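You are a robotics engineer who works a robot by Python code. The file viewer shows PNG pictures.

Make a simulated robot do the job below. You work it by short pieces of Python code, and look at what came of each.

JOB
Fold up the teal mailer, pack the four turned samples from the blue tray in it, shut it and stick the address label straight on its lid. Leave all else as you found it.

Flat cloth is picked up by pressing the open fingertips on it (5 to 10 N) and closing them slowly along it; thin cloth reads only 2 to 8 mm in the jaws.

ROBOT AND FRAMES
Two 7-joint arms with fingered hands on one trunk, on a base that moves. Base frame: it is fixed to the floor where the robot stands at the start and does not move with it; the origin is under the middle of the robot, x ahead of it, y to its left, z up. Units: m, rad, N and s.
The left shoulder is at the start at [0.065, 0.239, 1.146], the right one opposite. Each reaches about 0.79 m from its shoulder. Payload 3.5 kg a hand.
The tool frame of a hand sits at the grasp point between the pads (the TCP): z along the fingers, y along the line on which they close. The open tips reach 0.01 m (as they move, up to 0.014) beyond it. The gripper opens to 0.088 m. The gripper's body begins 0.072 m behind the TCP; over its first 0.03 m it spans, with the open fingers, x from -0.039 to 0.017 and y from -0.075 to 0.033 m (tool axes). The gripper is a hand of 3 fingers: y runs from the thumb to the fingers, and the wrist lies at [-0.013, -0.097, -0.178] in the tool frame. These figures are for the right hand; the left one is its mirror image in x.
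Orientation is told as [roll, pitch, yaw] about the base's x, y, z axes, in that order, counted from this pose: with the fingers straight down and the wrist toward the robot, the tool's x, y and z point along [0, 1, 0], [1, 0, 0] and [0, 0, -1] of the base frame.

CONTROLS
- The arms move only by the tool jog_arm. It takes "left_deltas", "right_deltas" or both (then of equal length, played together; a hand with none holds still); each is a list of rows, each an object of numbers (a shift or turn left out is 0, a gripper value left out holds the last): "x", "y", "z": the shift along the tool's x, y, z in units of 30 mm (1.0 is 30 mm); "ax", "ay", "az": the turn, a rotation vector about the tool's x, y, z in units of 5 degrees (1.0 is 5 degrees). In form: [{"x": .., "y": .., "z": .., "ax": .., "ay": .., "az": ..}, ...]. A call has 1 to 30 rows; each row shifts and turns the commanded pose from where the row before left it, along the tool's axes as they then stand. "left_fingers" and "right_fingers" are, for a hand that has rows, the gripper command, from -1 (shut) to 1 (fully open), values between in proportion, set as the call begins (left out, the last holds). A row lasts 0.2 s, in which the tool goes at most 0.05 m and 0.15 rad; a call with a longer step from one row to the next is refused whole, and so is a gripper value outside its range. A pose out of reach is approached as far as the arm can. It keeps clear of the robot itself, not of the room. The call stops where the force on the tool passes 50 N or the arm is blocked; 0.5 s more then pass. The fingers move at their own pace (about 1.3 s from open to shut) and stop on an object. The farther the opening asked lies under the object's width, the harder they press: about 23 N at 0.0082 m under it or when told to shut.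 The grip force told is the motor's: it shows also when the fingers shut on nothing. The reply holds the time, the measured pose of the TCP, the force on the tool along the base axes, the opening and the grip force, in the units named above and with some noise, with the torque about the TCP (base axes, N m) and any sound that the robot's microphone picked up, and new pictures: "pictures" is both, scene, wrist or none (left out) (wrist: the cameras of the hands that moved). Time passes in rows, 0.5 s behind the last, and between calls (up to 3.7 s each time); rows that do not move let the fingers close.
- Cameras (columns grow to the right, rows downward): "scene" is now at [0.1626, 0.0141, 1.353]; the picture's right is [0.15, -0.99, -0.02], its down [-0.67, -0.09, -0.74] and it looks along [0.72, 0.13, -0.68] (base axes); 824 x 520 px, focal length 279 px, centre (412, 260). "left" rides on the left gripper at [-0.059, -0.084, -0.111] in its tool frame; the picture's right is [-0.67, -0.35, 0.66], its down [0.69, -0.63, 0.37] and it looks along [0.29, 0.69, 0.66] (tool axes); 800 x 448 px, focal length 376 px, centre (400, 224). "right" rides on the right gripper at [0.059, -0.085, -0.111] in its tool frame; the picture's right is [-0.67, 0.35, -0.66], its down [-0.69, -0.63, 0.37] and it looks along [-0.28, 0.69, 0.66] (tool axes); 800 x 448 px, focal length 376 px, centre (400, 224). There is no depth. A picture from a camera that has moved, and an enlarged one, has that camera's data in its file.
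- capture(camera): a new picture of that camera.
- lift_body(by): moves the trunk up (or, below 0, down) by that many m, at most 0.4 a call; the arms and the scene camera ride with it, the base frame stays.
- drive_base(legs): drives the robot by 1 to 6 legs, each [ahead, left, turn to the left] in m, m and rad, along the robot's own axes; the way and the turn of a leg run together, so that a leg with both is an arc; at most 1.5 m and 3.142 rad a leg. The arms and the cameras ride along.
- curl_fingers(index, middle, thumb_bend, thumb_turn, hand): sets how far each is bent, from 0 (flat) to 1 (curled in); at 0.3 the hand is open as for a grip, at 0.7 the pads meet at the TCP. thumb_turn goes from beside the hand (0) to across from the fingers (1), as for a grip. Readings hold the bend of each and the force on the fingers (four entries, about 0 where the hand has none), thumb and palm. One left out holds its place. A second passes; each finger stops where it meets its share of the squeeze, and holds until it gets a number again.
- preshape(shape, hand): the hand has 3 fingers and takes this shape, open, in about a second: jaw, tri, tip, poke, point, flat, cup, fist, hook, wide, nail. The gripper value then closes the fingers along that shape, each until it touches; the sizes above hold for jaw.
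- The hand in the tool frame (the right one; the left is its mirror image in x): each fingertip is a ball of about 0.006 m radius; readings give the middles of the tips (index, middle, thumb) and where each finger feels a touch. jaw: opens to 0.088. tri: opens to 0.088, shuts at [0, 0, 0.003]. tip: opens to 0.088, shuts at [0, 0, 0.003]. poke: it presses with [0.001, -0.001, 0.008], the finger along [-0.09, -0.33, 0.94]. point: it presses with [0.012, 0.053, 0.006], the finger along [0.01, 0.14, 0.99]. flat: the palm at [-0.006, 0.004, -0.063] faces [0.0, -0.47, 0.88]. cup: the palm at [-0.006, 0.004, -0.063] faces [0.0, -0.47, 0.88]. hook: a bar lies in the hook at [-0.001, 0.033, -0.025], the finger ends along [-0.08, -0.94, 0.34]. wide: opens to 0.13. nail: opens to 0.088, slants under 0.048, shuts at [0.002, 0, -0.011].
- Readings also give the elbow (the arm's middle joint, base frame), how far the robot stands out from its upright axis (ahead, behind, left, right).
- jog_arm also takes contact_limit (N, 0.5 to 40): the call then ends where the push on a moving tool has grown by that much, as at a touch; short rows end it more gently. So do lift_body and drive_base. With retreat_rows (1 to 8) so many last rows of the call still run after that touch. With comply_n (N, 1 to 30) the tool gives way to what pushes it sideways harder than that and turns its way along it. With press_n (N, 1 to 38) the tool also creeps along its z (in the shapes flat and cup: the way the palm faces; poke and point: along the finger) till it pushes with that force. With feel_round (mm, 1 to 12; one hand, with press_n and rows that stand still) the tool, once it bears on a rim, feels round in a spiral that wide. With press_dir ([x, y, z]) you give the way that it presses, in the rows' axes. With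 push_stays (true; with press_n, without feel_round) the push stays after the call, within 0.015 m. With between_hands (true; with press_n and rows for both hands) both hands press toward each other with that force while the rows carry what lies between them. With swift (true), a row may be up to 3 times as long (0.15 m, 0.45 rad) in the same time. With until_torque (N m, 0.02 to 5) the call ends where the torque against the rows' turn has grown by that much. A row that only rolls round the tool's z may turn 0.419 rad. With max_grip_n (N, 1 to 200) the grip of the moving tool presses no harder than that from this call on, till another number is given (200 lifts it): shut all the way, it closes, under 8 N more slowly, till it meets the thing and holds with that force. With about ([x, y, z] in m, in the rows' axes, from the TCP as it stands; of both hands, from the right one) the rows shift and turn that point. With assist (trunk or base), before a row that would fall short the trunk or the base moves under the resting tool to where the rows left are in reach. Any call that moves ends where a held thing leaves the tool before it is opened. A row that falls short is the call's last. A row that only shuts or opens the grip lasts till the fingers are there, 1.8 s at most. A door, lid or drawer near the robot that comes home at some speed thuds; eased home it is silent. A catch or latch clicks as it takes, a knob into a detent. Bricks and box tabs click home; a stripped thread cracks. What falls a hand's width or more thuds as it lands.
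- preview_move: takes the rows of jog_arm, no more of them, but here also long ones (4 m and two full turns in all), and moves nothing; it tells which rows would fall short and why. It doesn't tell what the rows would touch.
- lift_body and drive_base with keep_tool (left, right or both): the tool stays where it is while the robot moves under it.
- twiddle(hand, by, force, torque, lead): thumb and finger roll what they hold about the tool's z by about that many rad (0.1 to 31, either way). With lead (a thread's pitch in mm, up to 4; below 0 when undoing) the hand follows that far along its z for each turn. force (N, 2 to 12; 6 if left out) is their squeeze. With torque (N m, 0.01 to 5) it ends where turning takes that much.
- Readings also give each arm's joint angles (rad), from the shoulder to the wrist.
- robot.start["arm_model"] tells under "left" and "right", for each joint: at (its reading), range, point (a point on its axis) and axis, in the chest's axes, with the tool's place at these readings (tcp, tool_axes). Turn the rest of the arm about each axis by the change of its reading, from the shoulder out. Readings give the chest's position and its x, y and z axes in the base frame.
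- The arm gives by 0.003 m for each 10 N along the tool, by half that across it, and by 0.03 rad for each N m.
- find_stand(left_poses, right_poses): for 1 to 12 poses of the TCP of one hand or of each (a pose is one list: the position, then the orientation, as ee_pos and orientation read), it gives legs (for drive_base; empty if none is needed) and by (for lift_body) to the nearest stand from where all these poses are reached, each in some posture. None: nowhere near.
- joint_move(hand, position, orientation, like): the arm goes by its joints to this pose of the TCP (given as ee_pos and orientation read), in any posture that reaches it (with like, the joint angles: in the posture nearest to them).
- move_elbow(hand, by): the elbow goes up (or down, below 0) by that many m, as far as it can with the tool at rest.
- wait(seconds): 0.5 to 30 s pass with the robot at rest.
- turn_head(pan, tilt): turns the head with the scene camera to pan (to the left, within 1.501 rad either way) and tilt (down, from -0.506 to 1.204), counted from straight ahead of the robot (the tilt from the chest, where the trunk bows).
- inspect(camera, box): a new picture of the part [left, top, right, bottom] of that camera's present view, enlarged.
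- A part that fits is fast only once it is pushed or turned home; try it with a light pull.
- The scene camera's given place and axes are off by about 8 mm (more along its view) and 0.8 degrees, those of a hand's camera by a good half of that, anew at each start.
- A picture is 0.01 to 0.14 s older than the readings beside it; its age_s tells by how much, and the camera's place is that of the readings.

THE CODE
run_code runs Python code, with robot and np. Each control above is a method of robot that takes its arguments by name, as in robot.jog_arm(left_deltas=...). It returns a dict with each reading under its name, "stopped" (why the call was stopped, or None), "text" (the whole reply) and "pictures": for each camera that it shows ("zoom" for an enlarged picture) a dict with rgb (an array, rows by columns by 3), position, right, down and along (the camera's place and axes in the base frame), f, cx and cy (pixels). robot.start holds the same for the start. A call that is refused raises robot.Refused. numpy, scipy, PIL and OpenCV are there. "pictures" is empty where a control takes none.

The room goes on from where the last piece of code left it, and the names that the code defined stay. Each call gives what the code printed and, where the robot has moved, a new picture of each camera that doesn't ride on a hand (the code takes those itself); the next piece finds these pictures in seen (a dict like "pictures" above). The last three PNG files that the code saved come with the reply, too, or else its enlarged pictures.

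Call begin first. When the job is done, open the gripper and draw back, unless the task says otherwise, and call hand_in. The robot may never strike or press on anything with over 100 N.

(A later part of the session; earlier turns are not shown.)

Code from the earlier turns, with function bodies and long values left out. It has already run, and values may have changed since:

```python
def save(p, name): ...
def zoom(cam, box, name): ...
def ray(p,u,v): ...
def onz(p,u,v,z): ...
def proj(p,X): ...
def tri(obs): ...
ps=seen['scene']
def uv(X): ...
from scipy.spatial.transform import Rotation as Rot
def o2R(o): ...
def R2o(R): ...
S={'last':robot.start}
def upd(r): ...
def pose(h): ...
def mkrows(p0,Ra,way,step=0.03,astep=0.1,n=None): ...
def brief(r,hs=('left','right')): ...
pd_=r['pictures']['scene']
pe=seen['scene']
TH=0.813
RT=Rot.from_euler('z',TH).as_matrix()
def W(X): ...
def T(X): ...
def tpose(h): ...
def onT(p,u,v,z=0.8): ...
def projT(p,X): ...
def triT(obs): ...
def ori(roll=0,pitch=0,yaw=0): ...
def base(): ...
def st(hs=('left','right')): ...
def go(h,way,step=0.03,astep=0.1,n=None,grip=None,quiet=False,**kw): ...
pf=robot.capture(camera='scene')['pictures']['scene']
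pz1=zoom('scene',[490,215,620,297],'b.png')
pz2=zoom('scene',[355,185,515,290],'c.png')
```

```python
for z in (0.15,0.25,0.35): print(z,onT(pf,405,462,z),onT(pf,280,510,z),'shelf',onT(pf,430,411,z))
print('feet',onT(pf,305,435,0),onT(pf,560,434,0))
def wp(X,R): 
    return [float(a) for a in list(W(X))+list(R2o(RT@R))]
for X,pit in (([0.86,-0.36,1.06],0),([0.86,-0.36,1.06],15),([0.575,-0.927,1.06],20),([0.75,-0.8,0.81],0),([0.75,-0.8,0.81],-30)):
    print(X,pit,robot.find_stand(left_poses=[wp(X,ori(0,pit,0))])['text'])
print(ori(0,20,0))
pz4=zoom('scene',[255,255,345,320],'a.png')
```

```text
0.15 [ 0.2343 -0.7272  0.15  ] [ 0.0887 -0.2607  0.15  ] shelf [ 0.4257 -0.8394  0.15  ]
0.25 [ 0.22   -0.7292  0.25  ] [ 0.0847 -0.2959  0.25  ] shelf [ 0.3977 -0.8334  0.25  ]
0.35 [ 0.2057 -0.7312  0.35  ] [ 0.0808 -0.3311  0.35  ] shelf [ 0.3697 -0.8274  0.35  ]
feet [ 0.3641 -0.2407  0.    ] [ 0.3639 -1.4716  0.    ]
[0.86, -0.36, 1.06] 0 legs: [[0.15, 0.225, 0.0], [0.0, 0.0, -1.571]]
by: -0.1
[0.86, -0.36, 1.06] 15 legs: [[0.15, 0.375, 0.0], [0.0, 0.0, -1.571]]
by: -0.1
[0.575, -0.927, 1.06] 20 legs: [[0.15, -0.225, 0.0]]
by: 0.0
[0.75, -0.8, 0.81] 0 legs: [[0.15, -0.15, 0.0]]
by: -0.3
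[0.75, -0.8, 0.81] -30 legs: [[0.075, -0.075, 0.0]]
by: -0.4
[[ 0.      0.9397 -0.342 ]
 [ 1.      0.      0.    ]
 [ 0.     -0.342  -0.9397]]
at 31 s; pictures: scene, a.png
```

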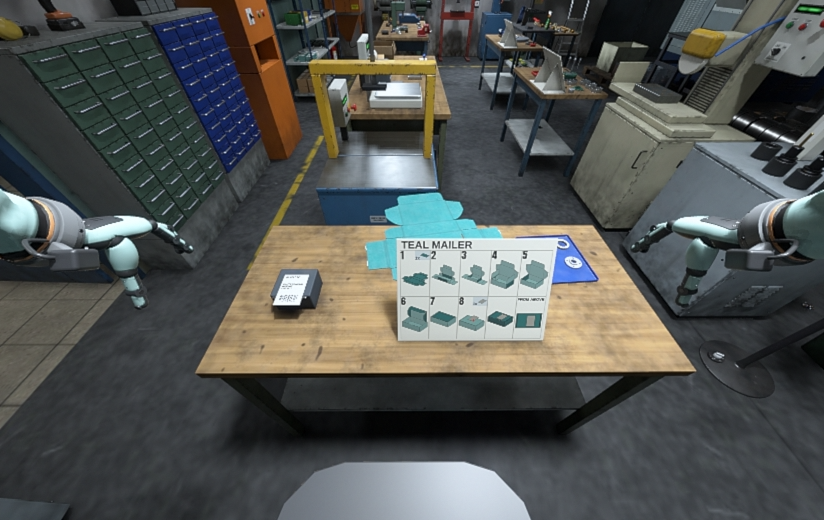

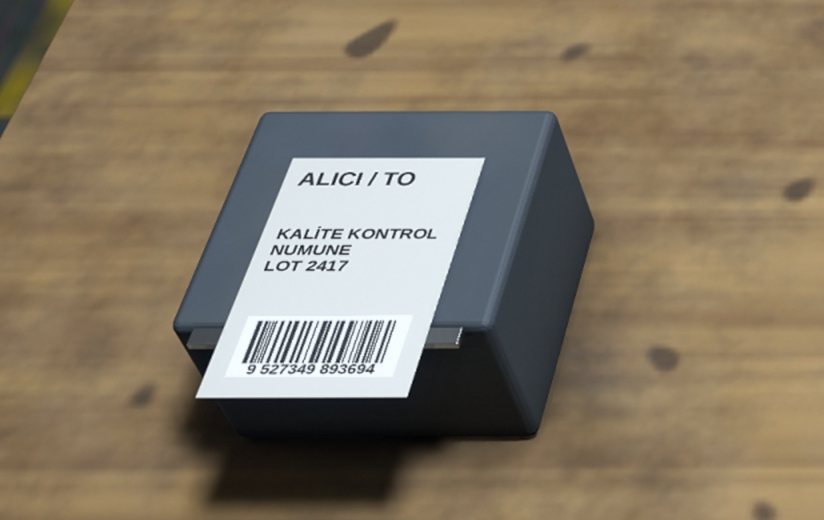

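```python
def chest():
    r=S['last']; c=T(r['chest position']); ax=np.array(r['chest axes']); 
    print('chest',c,'bow',round(np.degrees(np.arcsin(-ax[0][2])),1),'travel',r['trunk travel left (down, up)'],'base',base(),'out',r['stands out'],'elbows',T(r['left_elbow']),T(r['right_elbow']))
chest()
for i in range(3):
    r=upd(robot.lift_body(by=-0.1)); chest(); st()
```

```text
chest [-0.075  -0.755   1.3476] bow 0.2 travel [-0.424, 0.031] base [-0.0451 -0.7588 -0.006 ] out [0.412, 0.246, 0.607, 0.596] elbows [ 0.023  -0.2219  1.2988] [-0.0443 -1.2755  1.4635]
chest [-0.0628 -0.7545  1.2488] bow 2.7 travel [-0.324, 0.131] base [-0.045  -0.7588 -0.006 ] out [0.413, 0.246, 0.61, 0.572] elbows [-0.0071 -0.2148  1.2844] [-0.0479 -1.2494  1.4088]
t=33.3 stopped=None
 left: p=[ 0.299  -0.4204  1.153 ] o=[-0.1  0.2 -0.1] F=[-0.5  0.2  0.1] open=0.0879 g=0.0 ff=[0.0, 0.1, 0.1, 0.0, 0.0, 0.0]
 right: p=[ 0.301  -1.1195  1.1501] o=[-0.  -0.2 -0.3] F=[-0.4 -0.7  1.5] open=0.0877 g=0.1 ff=[0.1, 0.1, 0.0, 0.0, 0.0, 0.0]
chest [-0.0352 -0.7547  1.1491] bow 8.0 travel [-0.224, 0.231] base [-0.045  -0.7588 -0.006 ] out [0.412, 0.246, 0.61, 0.523] elbows [-0.0046 -0.2147  1.1678] [-0.0459 -1.2047  1.3548]
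t=35.1 stopped=None
 left: p=[ 0.2975 -0.4201  1.0534] o=[-0.2  0.1 -0.2] F=[0.1 0.5 0. ] open=0.0879 g=0.1 ff=[0.0, 0.0, 0.0, 0.1, 0.1, 0.1]
 right: p=[ 0.2987 -1.1186  1.051 ] o=[-0.1 -0.2 -0.4] F=[-0.3 -0.1  0.4] open=0.0877 g=0.0 ff=[0.1, 0.1, 0.0, 0.0, 0.0, 0.1]
chest [ 0.0088 -0.7554  1.0374] bow 16.4 travel [-0.124, 0.331] base [-0.0451 -0.7588 -0.006 ] out [0.434, 0.246, 0.609, 0.504] elbows [ 0.0155 -0.2216  1.0856] [ 0.0073 -1.1874  1.2583]
t=36.9 stopped=None
 left: p=[ 0.3136 -0.4197  0.9183] o=[-0.2  5.  -0.1] F=[-0.6 -0.2 -0.8] open=0.0879 g=0.1 ff=[0.0, 0.1, 0.0, 0.0, 0.0, 0.0]
 right: p=[ 0.3178 -1.1191  0.9074] o=[-0.3  6.1 -0.3] F=[-0.1 -0.4 -1. ] open=0.0877 g=0.0 ff=[0.0, 0.0, 0.0, 0.1, 0.0, 0.0]
at 37 s; pictures: scene
```

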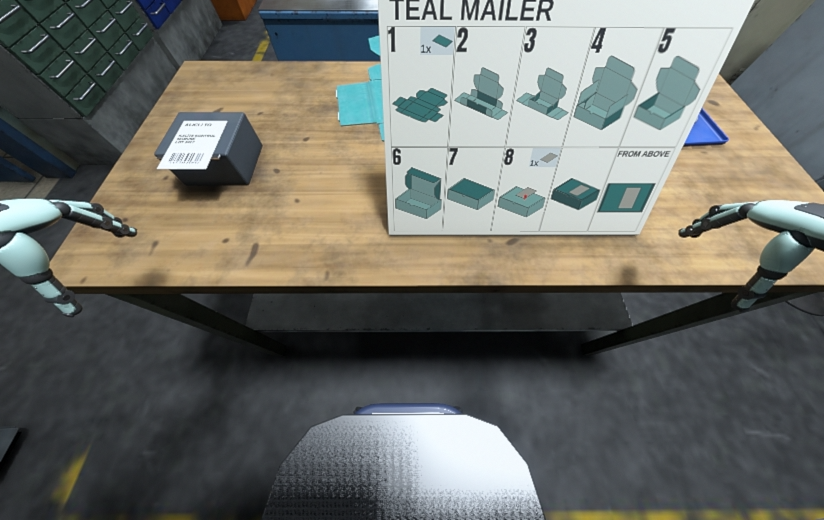

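```python
pg=seen['scene']; print(T(pg['position']),T(pf['position']))
print('grey',triT([(pf,405,462),(pg,407,415)]))
print('blue',onT(pg,407,404,0.2),onT(pg,407,404,0.3))
print('shelf',triT([(pf,282,411),(pg,248,331)]))
print('rear-left corner',triT([(pf,272,226),(pg,184,61)]))
print('BL',triT([(pf,398,341),(pg,389,235)]))
print('disp top FR',triT([(pz4,489,329),(pg,219,156)]), 'RR',triT([(pz4,554,112),(pg,245,112)]),'RL',triT([(pz4,263,113),(pg,177,112)]))
zoom('scene',[385,20,565,148],'a.png')
zoom('scene',[555,20,735,148],'b.png')
zoom('scene',[385,140,690,240],'c.png')
```

```text
[ 0.1705 -0.7556  1.2052] [ 0.033  -0.7552  1.5541]
grey (array([ 0.1593, -0.7425,  0.6738]), [array([ 1.9, -0.1]), array([-2.9,  0.1])])
blue [ 0.1804 -0.7397  0.2   ] [ 0.1794 -0.7413  0.3   ]
shelf (array([ 0.3962, -0.21  ,  0.2705]), [array([ 0. , -0.5]), array([0.1, 0.6])])
rear-left corner (array([ 0.9567, -0.1716,  0.8096]), [array([ 0.6, -0.4]), array([-0.9,  0.7])])
BL (array([ 0.4283, -0.7168,  0.8073]), [array([ 0.3, -0.1]), array([-0.5,  0.2])])
disp top FR (array([ 0.52  , -0.4581,  0.8974]), [array([-5.2,  6.6]), array([ 1.2, -1.5])]) RR (array([ 0.6453, -0.4525,  0.8817]), [array([ 4.1, -2.9]), array([-0.8,  0.7])]) RL (array([ 0.6389, -0.3369,  0.8872]), [array([ 1. , -0.7]), array([-0.2,  0.2])])
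at 37 s; pictures: a.png, b.png, c.png
```

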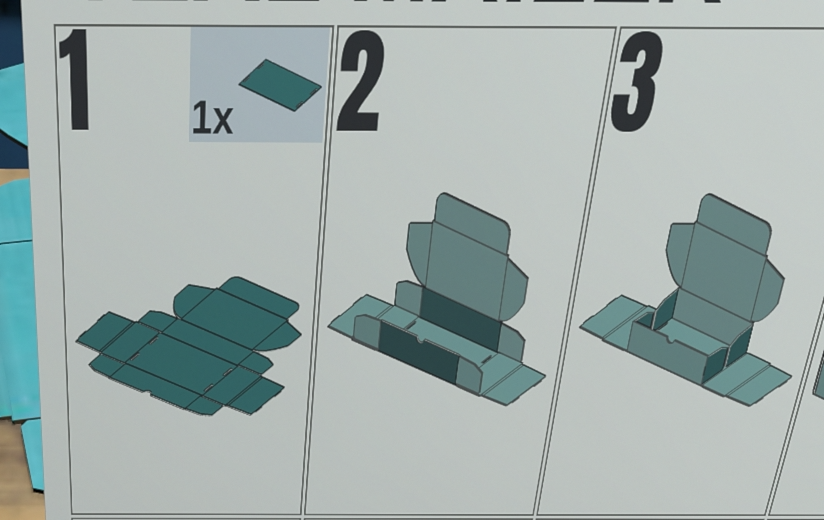

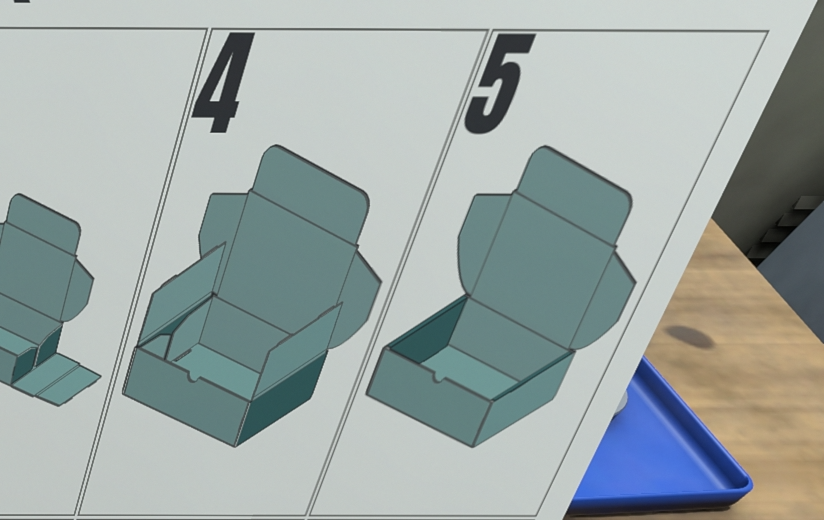

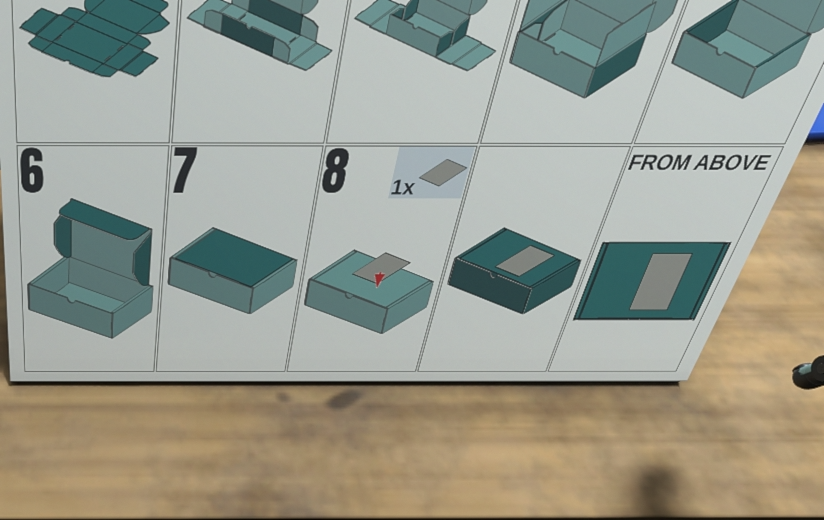

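```python
r=upd(robot.lift_body(by=0.22)); chest()
go('left',[([0.28,-0.42,1.2],ori())])
go('right',[([0.28,-1.05,1.22],ori())])
def drive_to(X,Y,h=0.0,**kw):
    b=base(); d=np.array([X-b[0],Y-b[1]]); c,s=np.cos(b[2]),np.sin(b[2])
    legs=[]
    a,l=c*d[0]+s*d[1],-s*d[0]+c*d[1]
    if np.hypot(a,l)>0.002: legs.append([float(a),float(l),0.0])
    if abs(h-b[2])>0.004: legs.append([0.0,0.0,float(h-b[2])])
    if not legs: return
    r=upd(robot.drive_base(legs=legs,**kw)); print('drive',r['stopped'],base()); return r
drive_to(0.07,-0.74)
Rc=ori(0,29,0)
top=np.array([0.578,-0.927,1.07])
go('right',[(top-Rc[:,2]*0.06,Rc)],grip=0.5)
chest()
def cap(cam,name=None):
    p=robot.capture(camera=cam)['pictures'][cam]
    if name: save(p,name)
    return p
pw=cap('right','a.png')
```

```text
chest [-0.0667 -0.7545  1.2695] bow 2.0 travel [-0.344, 0.111] base [-0.0451 -0.7588 -0.006 ] out [0.436, 0.246, 0.594, 0.592] elbows [ 0.0122 -0.2375  1.3874] [ 0.0016 -1.27    1.3933]
t=41.9 stopped=None
 left: p=[ 0.2762 -0.4204  1.1997] o=[-0.2 -0.2 -0.1] F=[-0.5  0.5 -0.3] open=0.0879 g=0.1 ff=[0.0, 0.0, 0.0, 0.0, 0.0, 0.0]
t=44.0 stopped=None
 right: p=[ 0.2805 -1.0492  1.2217] o=[0.1 0.1 0.1] F=[ 0.4 -0.2 -0.5] open=0.0877 g=0.1 ff=[0.0, 0.1, 0.0, 0.0, 0.0, 0.0]
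drive None [ 0.067 -0.738  0.003]
t=50.0 stopped=None
 right: p=[ 0.6117 -0.9246  1.1199] o=[-0.2 29.2  0.1] F=[ 0.1 -0.6  0.5] open=0.0655 g=0.0 ff=[0.1, 0.0, 0.0, 0.0, 0.0, 0.0]
chest [ 0.0501 -0.7361  1.2684] bow 2.1 travel [-0.344, 0.111] base [ 0.067 -0.738  0.003] out [0.615, 0.262, 0.611, 0.435] elbows [ 0.0856 -0.1957  1.3048] [ 0.376  -1.1079  1.3108]
at 50 s; pictures: scene, a.png
```

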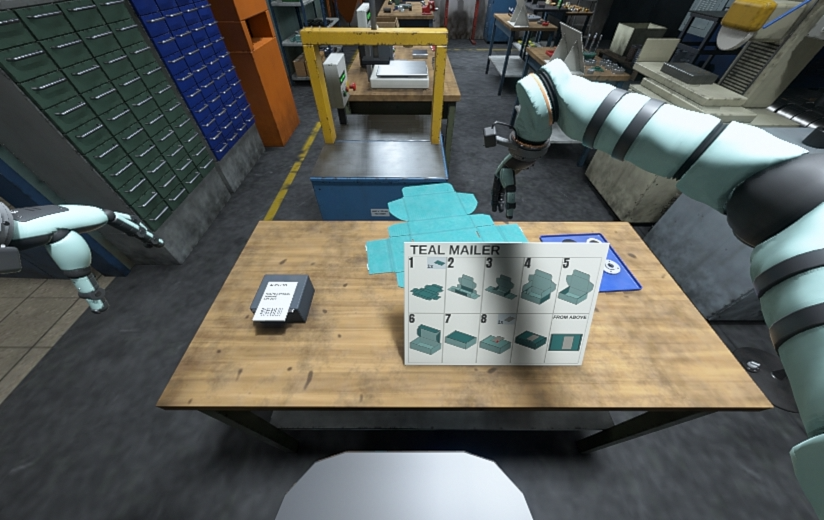

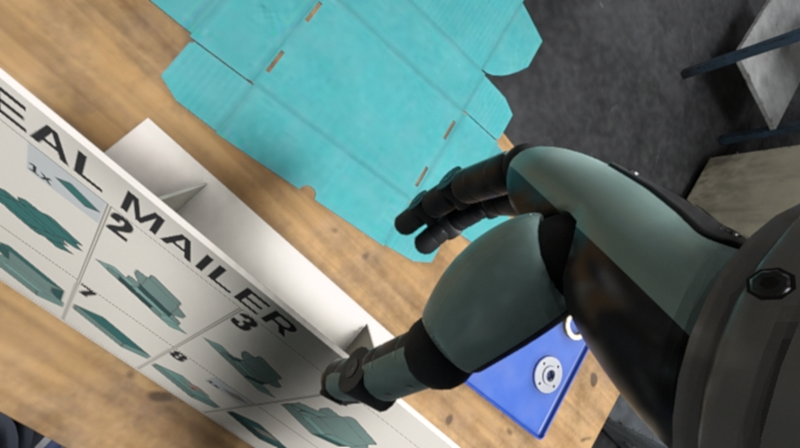

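```python
ph=seen['scene']
for y in (-0.75,-0.85,-0.927,-1.0): print(projT(pw,[0.578,y,1.07]))
print(projT(ph,[0.578,-0.717,1.07]),projT(ph,[0.578,-1.137,1.07]))
print(triT([(ph,404,242.5),(pf,396.5,238.5),(pd_,433,209)]))
# edge line from wrist view: points on the top edge, intersected with z=1.07
for c in [(0,70),(250,265),(450,440)]: print(onT(pw,*c,1.07))
print(onT(ph,404,242.5,1.07),onT(ph,608,242.5,1.07))
```

```text
[-53.6111  35.3509]
[180.0329 226.246 ]
[310.6734 332.9838]
[408.7018 413.0763]
[403.7644 241.7971] [608.3687 242.341 ]
(array([ 0.576 , -0.7174,  1.0774]), [array([-0.1, -2.6]), array([ 0.1, -1.3]), array([1.3, 2.2])])
[ 0.5805 -0.7673  1.07  ]
[ 0.5842 -0.8829  1.07  ]
[ 0.5808 -1.0333  1.07  ]
[ 0.576  -0.7175  1.07  ] [ 0.5775 -1.136   1.07  ]
at 50 s; pictures: none, as the robot has not moved
```

```python
top=np.array([0.581,-0.927,1.07])
go('right',[(top+Rc[:,2]*0.03,Rc)],step=0.015,contact_limit=4)
def grip(h,g,n=1,**kw):
    r=upd(robot.jog_arm(**{h+'_deltas':[{}]*n,h+'_fingers':g},**kw)); st([h]); return r
grip('right',-1,n=6)
p,R=tpose('right'); card_grasp=(p.copy(),R.copy())
go('right',[p+[0,0,0.02]],step=0.005,contact_limit=12)
print(S['last']['text'])
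pw=cap('right','a.png')
```

```text
t=54.7 stopped=None
 right: p=[ 0.5642 -0.9264  1.044 ] o=[ 0.3 29.   0.3] F=[ 0.4  0.7 -0.7] open=0.0655 g=0.2 ff=[0.0, 0.0, 0.1, 0.0, 0.0, 0.0]
t=58.2 stopped=None
 right: p=[ 0.5643 -0.9265  1.0437] o=[ 0.4 28.9  0.3] F=[-0.4 -0.3  0.2] open=0.0001 g=23.3 ff=[12.0, 9.3, 0.0, 0.0, 20.8, 0.0]
t=59.4 stopped=None
 right: p=[ 0.5643 -0.9288  1.0632] o=[ 0.3 28.9  0.2] F=[-0.4 -0.1 -2.7] open=0.0001 g=23.5 ff=[13.9, 8.5, 0.0, 0.0, 21.3, 0.0]
time_s: 59.4
left_ee_pos: [0.5572, 0.0084, 1.2001]
left_orientation: [-0.005, -0.004, 0.819]
left_contact_force: [0.2, 0.0, 1.2]
left_wrist_torque: [-0.01, -0.01, 0.01]
left_opening: 0.0879
left_gripper_force: 0.1
left_shape: jaw
left_bend: [0.3, 0.3, 0.3, 0.97]
left_finger forces: [0.0, 0.1, 0.0, 0.0, 0.0, 0.1]
left_fingertips: [[-0.0053, 0.0493, 0.0019], [0.009, 0.0497, 0.0022], [-0.0005, -0.0493, 0.0004]]
left_joint angles: [-0.279, 1.635, 0.749, 2.428, 1.965, -1.627, 1.344]
left_elbow: [0.201, -0.0728, 1.3028]
right_ee_pos: [1.0625, -0.2285, 1.0632]
right_orientation: [0.006, 0.504, 0.817]
right_contact_force: [-0.2, -0.4, -2.7]
right_wrist_torque: [0.07, -0.06, 0.03]
right_opening: 0.0001
right_gripper_force: 23.5
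right_shape: jaw
right_bend: [0.71, 0.71, 0.69, 1.0]
right_finger forces: [13.9, 8.5, 0.0, 0.0, 21.3, 0.0]
right_fingertips: [[0.0034, 0.0043, 0.0017], [-0.0077, 0.0035, 0.0038], [0.0007, -0.006, 0.002]]
right_touch: [[0.0049, 0.0006, 0.0027], [-0.0079, 0.0, 0.004], [0.0008, -0.0037, 0.0012]]
right_joint angles: [1.354, 0.969, -1.222, 1.567, -2.21, 1.721, -2.787]
right_elbow: [1.0784, -0.5276, 1.2794]
right joints allow a turn about the tool's z of: [1.92, -0.175]
trunk travel left (down, up): [-0.344, 0.111]
robot x, y, heading: [0.5822, -0.4586, 0.816]
stands out: [0.564, 0.262, 0.61, 0.473]
chest position: [0.5692, -0.4699, 1.2689]
chest axes: [[0.6854, 0.7272, -0.0365], [-0.7277, 0.6859, -0.0005], [0.0246, 0.0269, 0.9993]]
head pan, tilt: [0.0, 0.798]
at 59 s; pictures: scene, a.png
```

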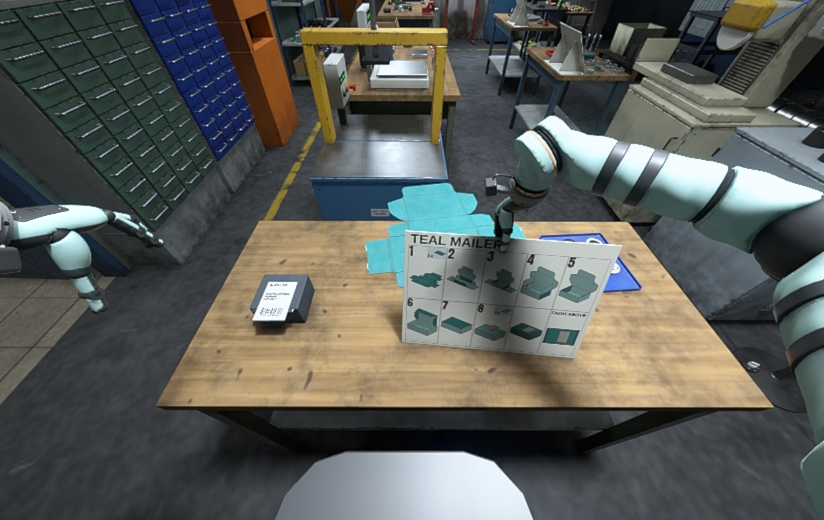

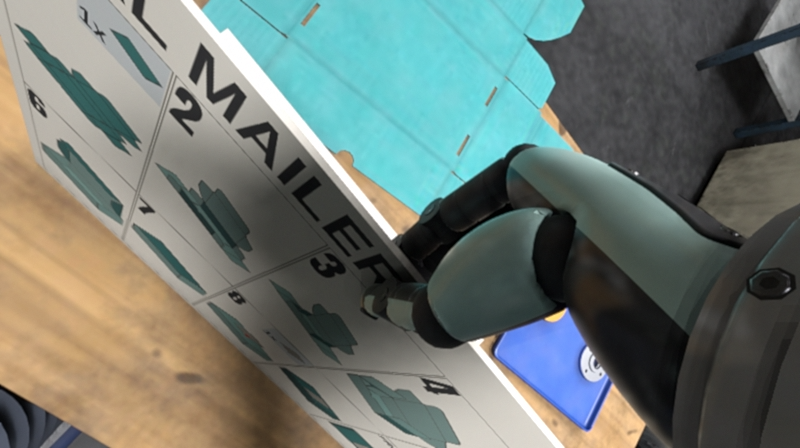

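```python
r=upd(robot.lift_body(by=0.10)); st(['right'])
p,R=tpose('right')
go('right',[[0.53,-0.90,1.23]],step=0.012)
pw=cap('right','a.png')
r=upd(robot.turn_head(pan=1.3,tilt=0.7)); pl_=r['pictures']['scene']; save(pl_,'b.png')
r=upd(robot.turn_head(pan=0,tilt=0.7))
```

```text
t=61.2 stopped=None
 right: p=[ 0.5656 -0.9276  1.1634] o=[ 0.4 28.9  0.3] F=[-0.1  0.2 -1.6] open=0.0001 g=23.5 ff=[13.7, 8.8, 0.0, 0.1, 21.5, 0.0]
t=63.0 stopped=None
 right: p=[ 0.5299 -0.9001  1.2313] o=[ 0.5 28.8  0.3] F=[ 1.3 -0.2 -2.3] open=0.0001 g=22.8 ff=[13.7, 8.4, 0.1, 0.1, 21.2, 0.1]
at 67 s; pictures: scene, a.png, b.png
```

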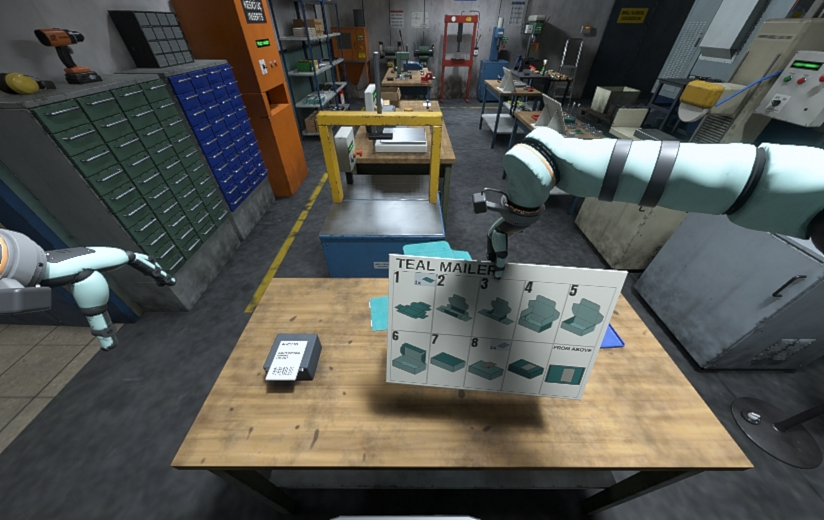

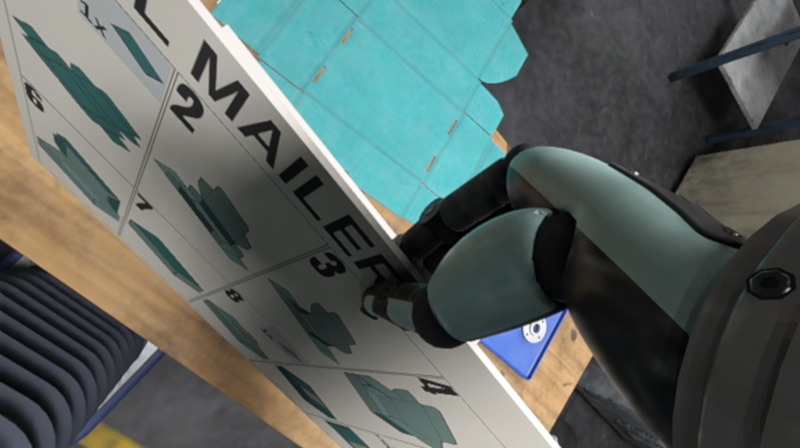

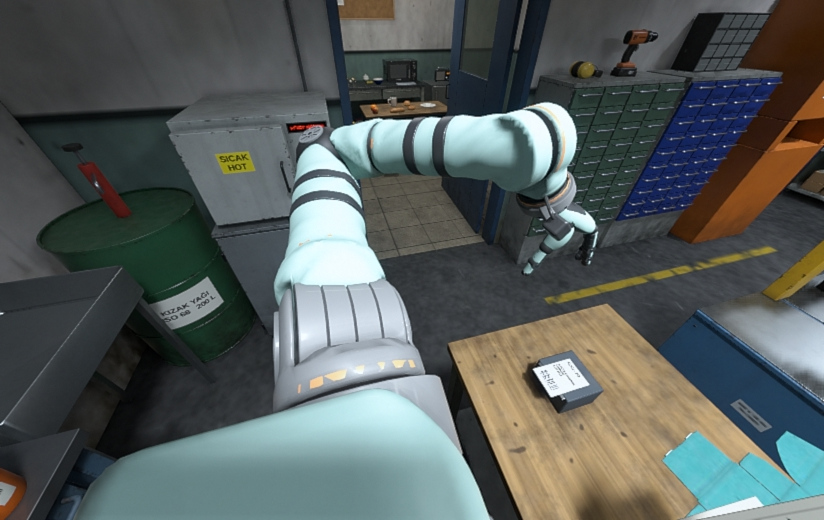

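```python
for c in [(515,262),(270,335),(485,243),(672,236),(212,362)]: print(c,onT(pl_,*c,0))
print('strap',onT(pl_,697,310,0.75),onT(pl_,660,347,0.3))
pi_=seen['scene']
# card corners in the hand: fit pose
from scipy.optimize import least_squares
def fit_rigid(pts,obs,x0):
    def res(x):
        R=Rot.from_rotvec(x[3:]).as_matrix(); out=[]
        for p,i,u,v in obs: out+=list(projT(p,x[:3]+R@pts[i])-[u,v])
        return out
    s=least_squares(res,x0); return s.x,np.round(s.fun,1)
c29,s29=np.cos(np.radians(29)),np.sin(np.radians(29))
cardpts=np.array([[0,0.21,0],[0,-0.21,0],[-0.297*s29,0.21,-0.297*c29],[-0.297*s29,-0.21,-0.297*c29]])
x,e=fit_rigid(cardpts,[(pi_,0,389,254),(pi_,1,628,270),(pi_,2,386,382),(pi_,3,582,400)],[0.54,-0.9,1.25,0,0,0]); print(x[:3],np.degrees(x[3:]),e)
x,e=fit_rigid(cardpts,[(ph,0,404,242.5),(ph,1,608,242.5),(ph,2,405,364),(ph,3,581,365)],[0.54,-0.9,1.05,0,0,0]); print(x[:3],np.degrees(x[3:]),e)
```

```text
(515, 262) [1.4342 0.8968 0.    ]
(270, 335) [-0.5422  0.6678  0.    ]
(485, 243) [1.309  1.2181 0.    ]
(672, 236) [3.1162 0.8344 0.    ]
(212, 362) [-0.8649  0.5545 -0.    ]
strap [ 1.312  -0.2681  0.75  ] [ 1.5401 -0.1994  0.3   ]
[ 0.5294 -0.9016  1.2611] [ 1.203  -9.2289 -4.3205] [-0.1 -0.2 -0.2  0.5 -0.2  0.1  0.5 -0.4]
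[ 0.5784 -0.9274  1.0679] [0.0622 1.5328 0.0416] [-0.  -0.1 -0.1  0.5 -0.3  0.   0.4 -0.4]
at 67 s; pictures: none, as the robot has not moved
```

```python
drive_to(0.03,0.2); st(['right'])
drive_to(0.35,0.2,-np.pi/2); st(['right'])
drive_to(1.03,0.15,-np.pi/2); st(['right'])
r=upd(robot.turn_head(pan=0,tilt=0.9))
```

```text
drive None [0.0336 0.1954 0.004 ]
t=72.3 stopped=None
 right: p=[0.4926 0.0312 1.2299] o=[ 0.4 28.9  0.3] F=[ 0.8 -0.7 -3. ] open=0.0001 g=22.9 ff=[14.9, 6.6, 0.1, 0.1, 20.6, 0.1]
drive None [ 0.3457  0.1959 -1.593 ]
t=78.8 stopped=None
 right: p=[ 0.1694 -0.2595  1.2302] o=[  0.2  28.9 -91.2] F=[ 0.  -0.9 -3.3] open=0.0001 g=23.1 ff=[12.2, 11.8, 0.0, 0.0, 22.5, 0.0]
drive None [ 1.0297  0.1541 -1.572 ]
t=83.6 stopped=None
 right: p=[ 0.8603 -0.3071  1.2314] o=[  0.4  28.9 -90.1] F=[-0.  -0.6 -2.5] open=0.0001 g=23.2 ff=[14.2, 7.4, 0.0, 0.0, 20.7, 0.0]
at 85 s; pictures: scene
```

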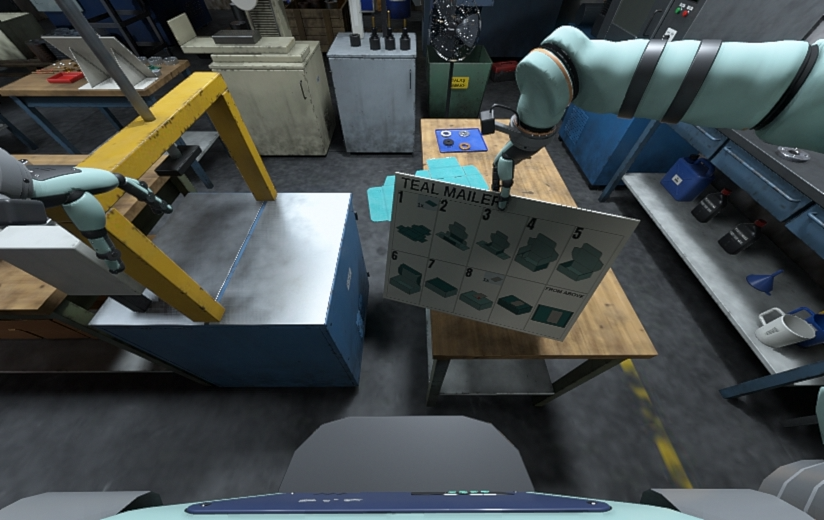

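```python
pj=seen['scene']
x,e=fit_rigid(cardpts,[(pj,0,396,172),(pj,1,640,220),(pj,2,384,298),(pj,3,561,341)],[0.86,-0.3,1.26,0,0,-1.57]); Rk=Rot.from_rotvec(x[3:]); print(x[:3],Rk.as_euler('xyz',degrees=True),e)
print(x[:3]+Rk.apply(cardpts))
print(onT(pj,433,356,0.805),onT(pj,657,354,0.805),onT(pj,421,119,0.805))
pw=cap('right','a.png')
```

```text
[ 0.8513 -0.3092  1.2555] [   4.0084   -9.0592 -103.7549] [ 0.3  0.2 -0.5  0.7 -1.5 -0.6  1.7 -0.6]
[[ 1.0554 -0.3568  1.27  ]
 [ 0.6473 -0.2616  1.241 ]
 [ 1.0971 -0.2626  0.9915]
 [ 0.689  -0.1675  0.9625]]
[ 0.97  -0.188  0.805] [ 0.3545 -0.1919  0.805 ] [ 0.9716 -1.555   0.805 ]
at 85 s; pictures: a.png
```

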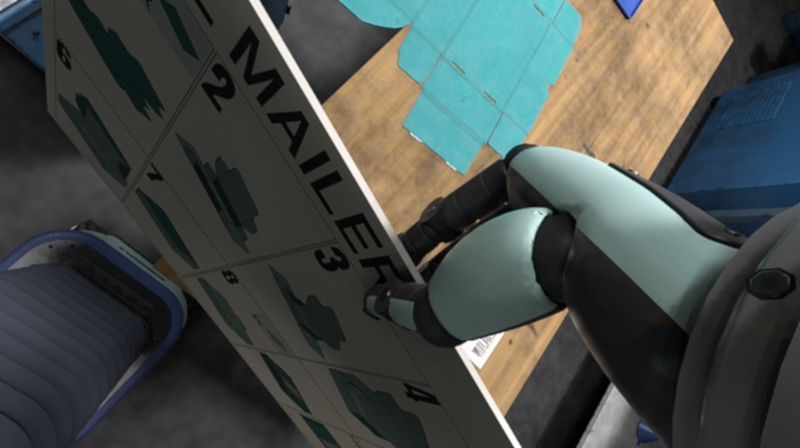

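```python
Rz=lambda a: Rot.from_euler('z',a,degrees=True).as_matrix()
Ry=lambda a: Rot.from_euler('y',a,degrees=True).as_matrix()
Rx=lambda a: Rot.from_euler('x',a,degrees=True).as_matrix()
p,R=tpose('right')
go('right',[([0.875,-0.305,1.22],Rz(6)@R)],step=0.01,astep=0.03)
r=upd(robot.lift_body(by=-0.1)); st(['right'])
p,R=tpose('right')
go('right',[[0.875,-0.305,1.085]],step=0.006,contact_limit=4)
pw=cap('right','a.png')
```

```text
t=85.8 stopped=None
 right: p=[ 0.875  -0.3056  1.2186] o=[  0.5  28.8 -84.1] F=[-0.2 -0.3 -3. ] open=0.0001 g=23.5 ff=[10.3, 12.0, 0.0, 0.0, 21.3, 0.0]
t=87.7 stopped=None
 right: p=[ 0.8752 -0.3046  1.1207] o=[  0.3  28.9 -84.1] F=[-0.6  1.2 -3.1] open=0.0001 g=23.3 ff=[12.1, 11.5, 0.1, 0.1, 22.4, 0.1]
t=89.5 stopped=None
 right: p=[ 0.8739 -0.3064  1.0833] o=[  0.1  28.9 -84.2] F=[ 0.3  1.  -2.6] open=0.0001 g=22.9 ff=[12.6, 7.9, 0.0, 0.1, 19.6, 0.0]
at 90 s; pictures: scene, a.png
```

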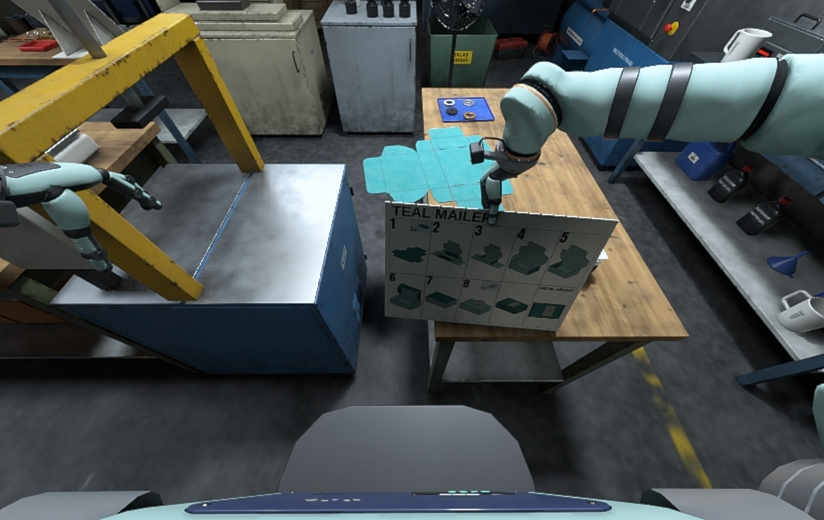

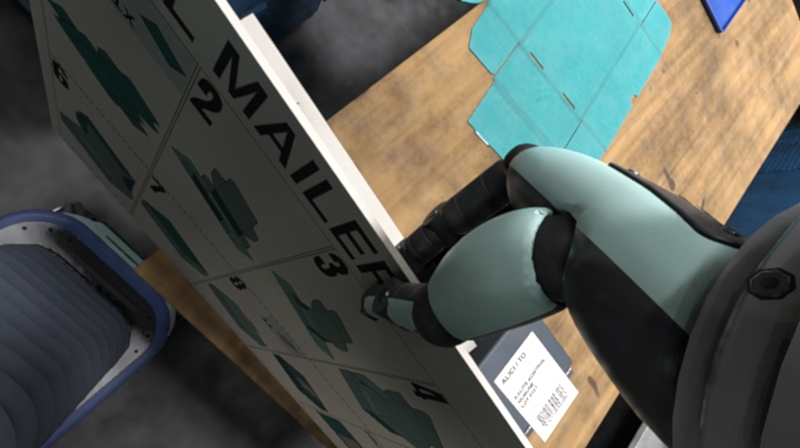

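```python
pj=seen['scene']
x,e=fit_rigid(cardpts,[(pj,0,386,201),(pj,1,617,220),(pj,2,385,316),(pj,3,556,332)],[0.86,-0.3,1.1,0,0,-1.57]); Rk=Rot.from_rotvec(x[3:]); print(x[:3],Rk.as_euler('xyz',degrees=True),e)
print(x[:3]+Rk.apply(cardpts))
print(onT(pj,435,338,0.805),onT(pj,688,337,0.805))
go('right',[[0.875,-0.305,1.063]],step=0.004,contact_limit=5)
go('right',[[0.873,-0.325,1.055]],step=0.004,contact_limit=5)
pw=cap('right','a.png')
```

```text
[ 0.8651 -0.3116  1.106 ] [  2.6867  -9.6948 -94.8376] [ 0.2 -0.2 -0.4  0.7 -0.8  0.   1.1 -0.7]
[[ 1.0743 -0.3276  1.1157]
 [ 0.656  -0.2955  1.0963]
 [ 1.0947 -0.2308  0.8357]
 [ 0.6764 -0.1987  0.8163]]
[ 0.9716 -0.1871  0.805 ] [ 0.3565 -0.188   0.805 ]
t=91.2 stopped=None
 right: p=[ 0.8733 -0.3037  1.0635] o=[ -0.1  29.  -84.4] F=[-0.5  0.6 -2.5] open=0.0001 g=23.0 ff=[15.0, 7.7, 0.0, 0.1, 21.7, 0.0]
t=92.9 stopped=None
 right: p=[ 0.8755 -0.3268  1.0546] o=[  0.5  29.  -83.9] F=[ 0.1 -1.1  0.1] open=0.0001 g=22.6 ff=[10.7, 9.7, 0.1, 0.1, 20.0, 0.1]
at 93 s; pictures: scene, a.png
```

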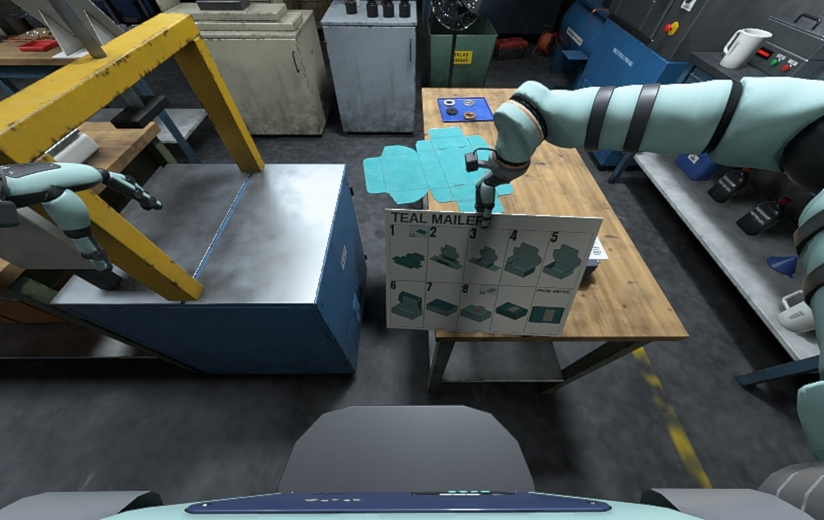

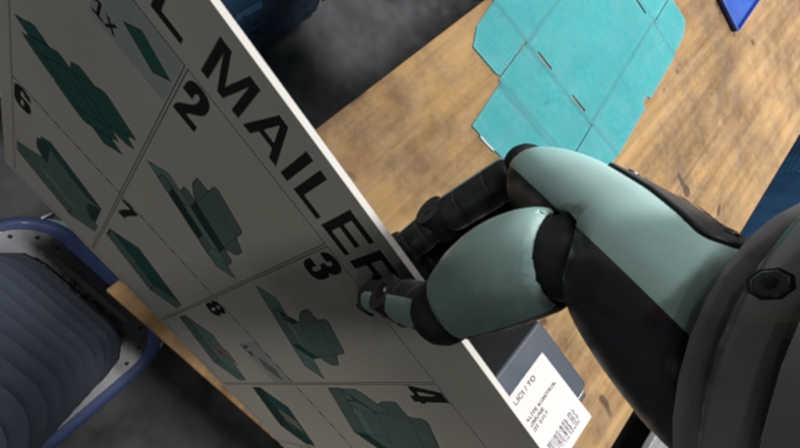

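```python
go('right',[[0.874,-0.343,1.047]],step=0.003,contact_limit=4)
pj=cap('scene'); pz=zoom('scene',[370,190,630,355],'b.png')
pw=cap('right','a.png')
```

```text
t=94.6 stopped=None
 right: p=[ 0.8738 -0.3423  1.0468] o=[  0.5  29.  -83.9] F=[ 1.8 -0.6 -0.9] open=0.0001 g=23.1 ff=[13.5, 8.4, 0.1, 0.0, 21.6, 0.0]
at 95 s; pictures: scene, b.png, a.png
```

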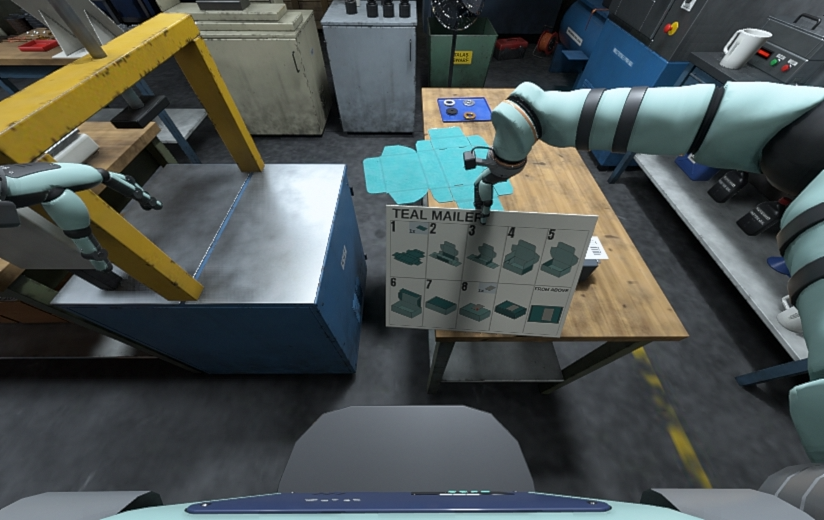

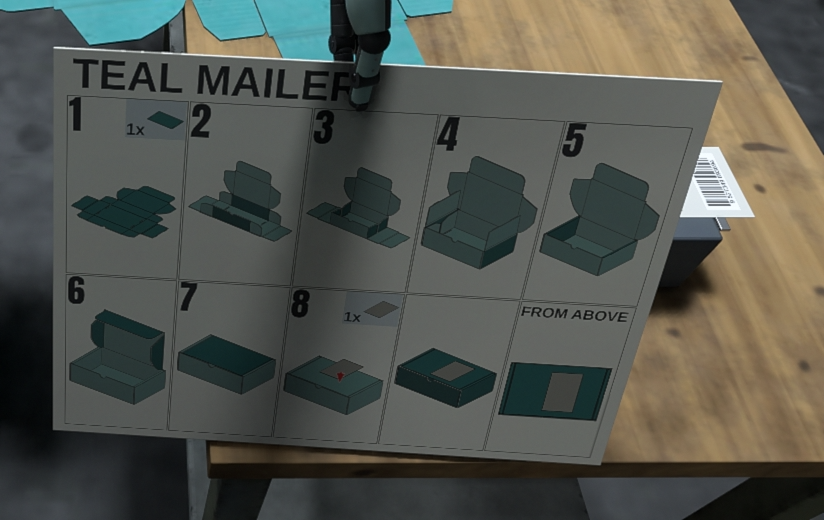

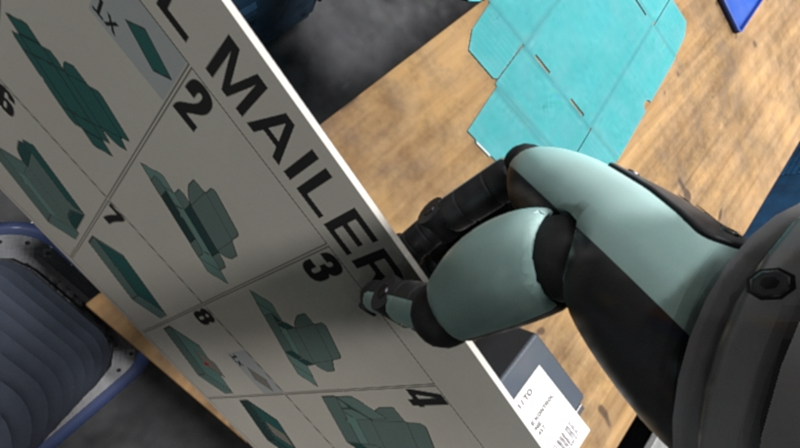

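```python
x,e=fit_rigid(cardpts,[(pz,0,53,47),(pz,1,722,81),(pz,2,53,429),(pz,3,600,464)],[0.86,-0.3,1.1,0,0,-1.57]); Rk=Rot.from_rotvec(x[3:]); print(x[:3],Rk.as_euler('xyz',degrees=True),e)
print(x[:3]+Rk.apply(cardpts))
print(onT(pz,209,463,0.805))
if abs(Rk.as_euler('xyz',degrees=True)[1])<4:
    grip('right',-0.7,n=2)
    pw=cap('right','a.png')
    card_aside=tpose('right')
```

```text
[ 0.8697 -0.3474  1.0727] [  0.6309   1.1003 -93.6521] [ 0.3  0.2 -0.3  0.6 -1.2 -0.3  1.1 -0.7]
[[ 1.0793 -0.3608  1.075 ]
 [ 0.6602 -0.334   1.0704]
 [ 1.0916 -0.2124  0.8181]
 [ 0.6725 -0.1855  0.8135]]
[ 0.9703 -0.1897  0.805 ]
t=96.1 stopped=None
 right: p=[ 0.8738 -0.3423  1.0467] o=[  0.5  29.  -84.1] F=[-0.  -0.6  0.6] open=0.0127 g=0.2 ff=[0.0, 0.0, 0.0, 0.0, 0.0, 0.1]
at 96 s; pictures: scene, a.png
```

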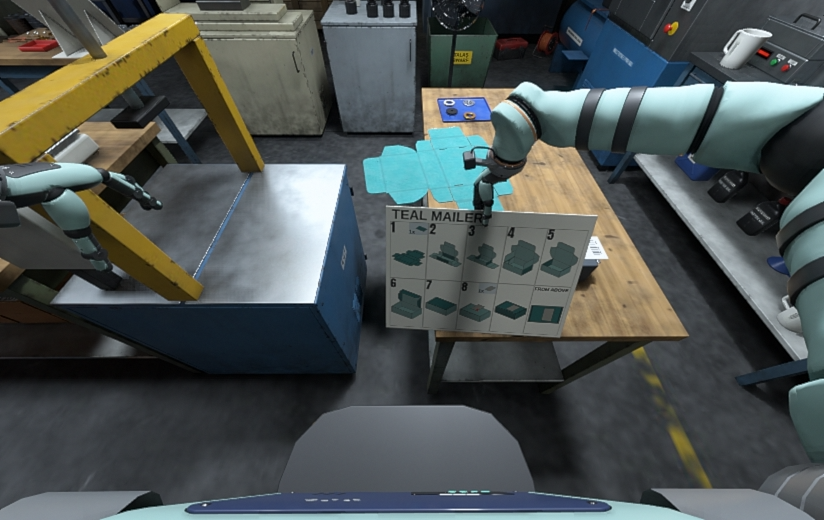

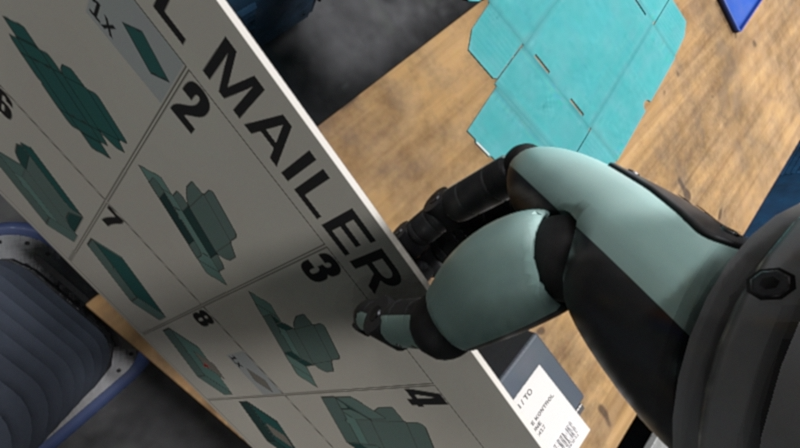

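```python
grip('right',0.2)
p,R=tpose('right')
go('right',[p-R[:,2]*0.08],step=0.015)
go('right',[([0.85,-0.2,1.22],ori(0,0,-90))])
card_aside_base=base()
go('right',[([0.72,-0.12,1.22],ori(0,0,-90))])
drive_to(0.3,0.2,-np.pi/2)
drive_to(0.03,0.2,0)
drive_to(0.03,-0.9,0)
drive_to(0.09,-0.9,0)
st(); chest()
r=upd(robot.turn_head(pan=0,tilt=0.8))
pz=zoom('scene',[250,130,530,310],'a.png')
```

```text
t=97.1 stopped=None
 right: p=[ 0.8738 -0.3423  1.0466] o=[  0.5  29.  -84.1] F=[-1.2  0.5  0.9] open=0.0525 g=0.1 ff=[0.0, 0.0, 0.0, 0.0, 0.1, 0.0]
t=98.9 stopped=None
 right: p=[ 0.8773 -0.3797  1.1187] o=[  0.5  29.  -84.1] F=[-0.   0.9  0.1] open=0.0531 g=0.0 ff=[0.0, 0.0, 0.0, 0.0, 0.1, 0.1]
t=100.9 stopped=None
 right: p=[ 0.8505 -0.2008  1.2174] o=[ -0.3  -0.2 -90.2] F=[-0.5  0.1 -0.8] open=0.0531 g=0.1 ff=[0.1, 0.0, 0.1, 0.1, 0.1, 0.1]
t=102.4 stopped=None
 right: p=[ 0.8212 -0.1839  1.2214] o=[ -0.2   0.1 -90.1] F=[-0.2  0.9  0.3] open=0.0531 g=0.0 ff=[0.0, 0.0, 0.0, 0.0, 0.1, 0.0]
drive None [ 0.2951  0.2006 -1.578 ]
drive stopped in leg 2: the robot was blocked (the scanner: something stands in an arm's way); the commanded pose is now the measured one [ 0.0359  0.1993 -0.231 ]
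drive None [ 0.0471 -0.9125  0.031 ]
drive None [ 0.0896 -0.8952 -0.001 ]
t=124.5 stopped=None
 left: p=[ 0.4083 -0.5604  1.2008] o=[-0.2 -0.2  0.1] F=[ 0.2  1.1 -0.5] open=0.0879 g=0.0 ff=[0.0, 0.1, 0.0, 0.1, 0.0, 0.0]
 right: p=[ 0.4239 -1.1019  1.2219] o=[-0.1  0.1  0.2] F=[ 0.7 -0.  -0.1] open=0.0531 g=0.1 ff=[0.1, 0.0, 0.0, 0.0, 0.0, 0.0]
chest [ 0.0668 -0.8963  1.2686] bow 1.9 travel [-0.344, 0.11] base [ 0.0896 -0.8952 -0.001 ] out [0.395, 0.247, 0.61, 0.543] elbows [ 0.1095 -0.3579  1.3073] [ 0.3186 -1.3647  1.2637]
at 126 s; pictures: scene, a.png
```

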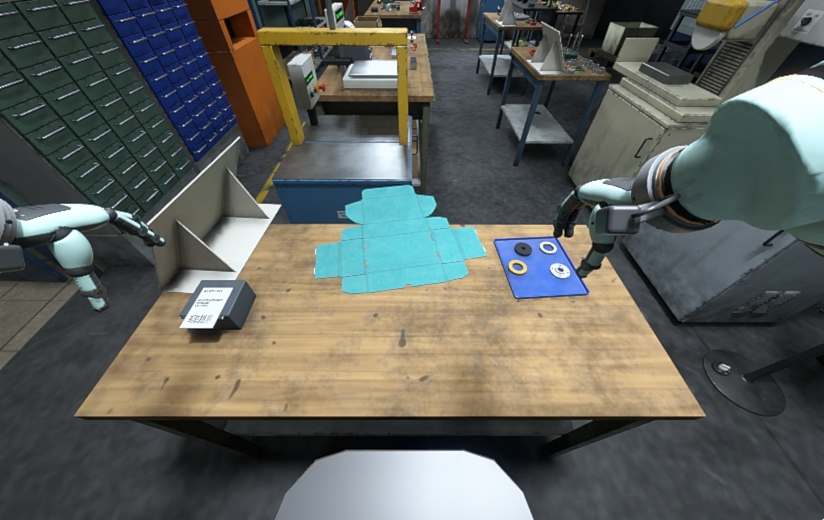

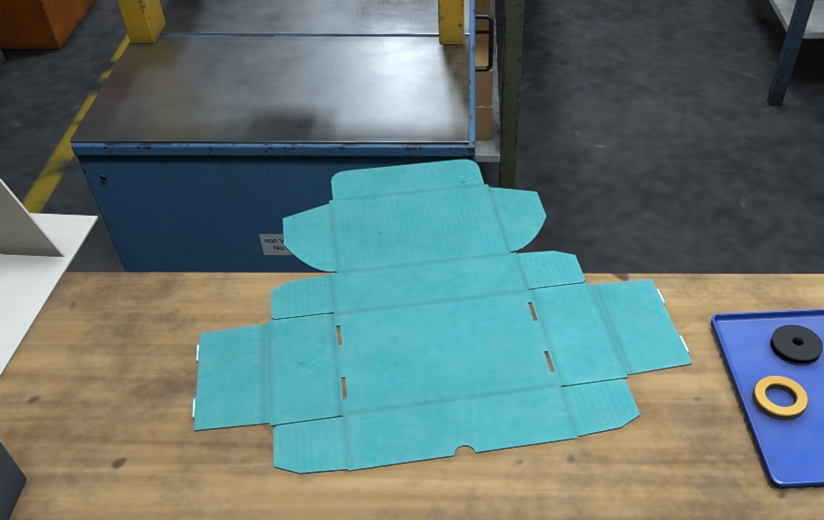

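```python
import cv2
r=upd(robot.lift_body(by=-0.12)); chest()
go('right',[([0.52,-1.15,0.86],ori())],grip=-1)
go('right',[[0.52,-1.15,0.80]],step=0.004,contact_limit=3)
print(S['last']['right_fingertips'],S['last'].get('right_touch'))
r=upd(robot.wait(seconds=1)); st(['right'])
p,R=tpose('right')
print([p+R@np.array(t) for t in r['right_fingertips']])
go('right',[[0.50,-1.2,0.95]])
```

```text
chest [ 0.1022 -0.8969  1.148 ] bow 8.1 travel [-0.224, 0.23] base [ 0.0897 -0.8952 -0.001 ] out [0.423, 0.246, 0.61, 0.541] elbows [ 0.1213 -0.3562  1.1639] [ 0.3527 -1.3666  1.1172]
t=128.4 stopped=None
 right: p=[ 0.4577 -1.1074  1.0486] o=[-0.3  5.8  0.1] F=[0.7 0.4 0.4] open=0.04 g=0.1 ff=[0.0, 0.1, 0.1, 0.1, 0.0, 0.1]
t=142.8 stopped=None
 right: p=[ 0.5175 -1.1452  0.8103] o=[0.1 6.4 0.2] F=[-0.6 -0.4  2.3] open=0.0 g=23.1 ff=[0.0, 0.0, 0.1, 0.0, 0.0, 0.0]
[[0.0053, -0.0026, 0.0013], [-0.0111, 0.0014, 0.0027], [-0.0017, 0.0069, -0.0004]] None
t=143.9 stopped=None
 right: p=[ 0.5176 -1.1451  0.8101] o=[0.1 6.4 0.2] F=[0.4 0.2 0.6] open=0.0 g=22.9 ff=[0.0, 0.1, 0.0, 0.1, 0.0, 0.0]
[array([ 0.5148, -1.1398,  0.8091]), array([ 0.5176, -1.1548,  0.8069]), array([ 0.5245, -1.1455,  0.8097])]
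t=145.8 stopped=None
 right: p=[ 0.5007 -1.1971  0.9484] o=[0.3 6.4 0.2] F=[-1.1 -0.  -0.8] open=0.0 g=23.2 ff=[0.1, 0.0, 0.0, 0.0, 0.1, 0.0]
at 146 s; pictures: scene
```

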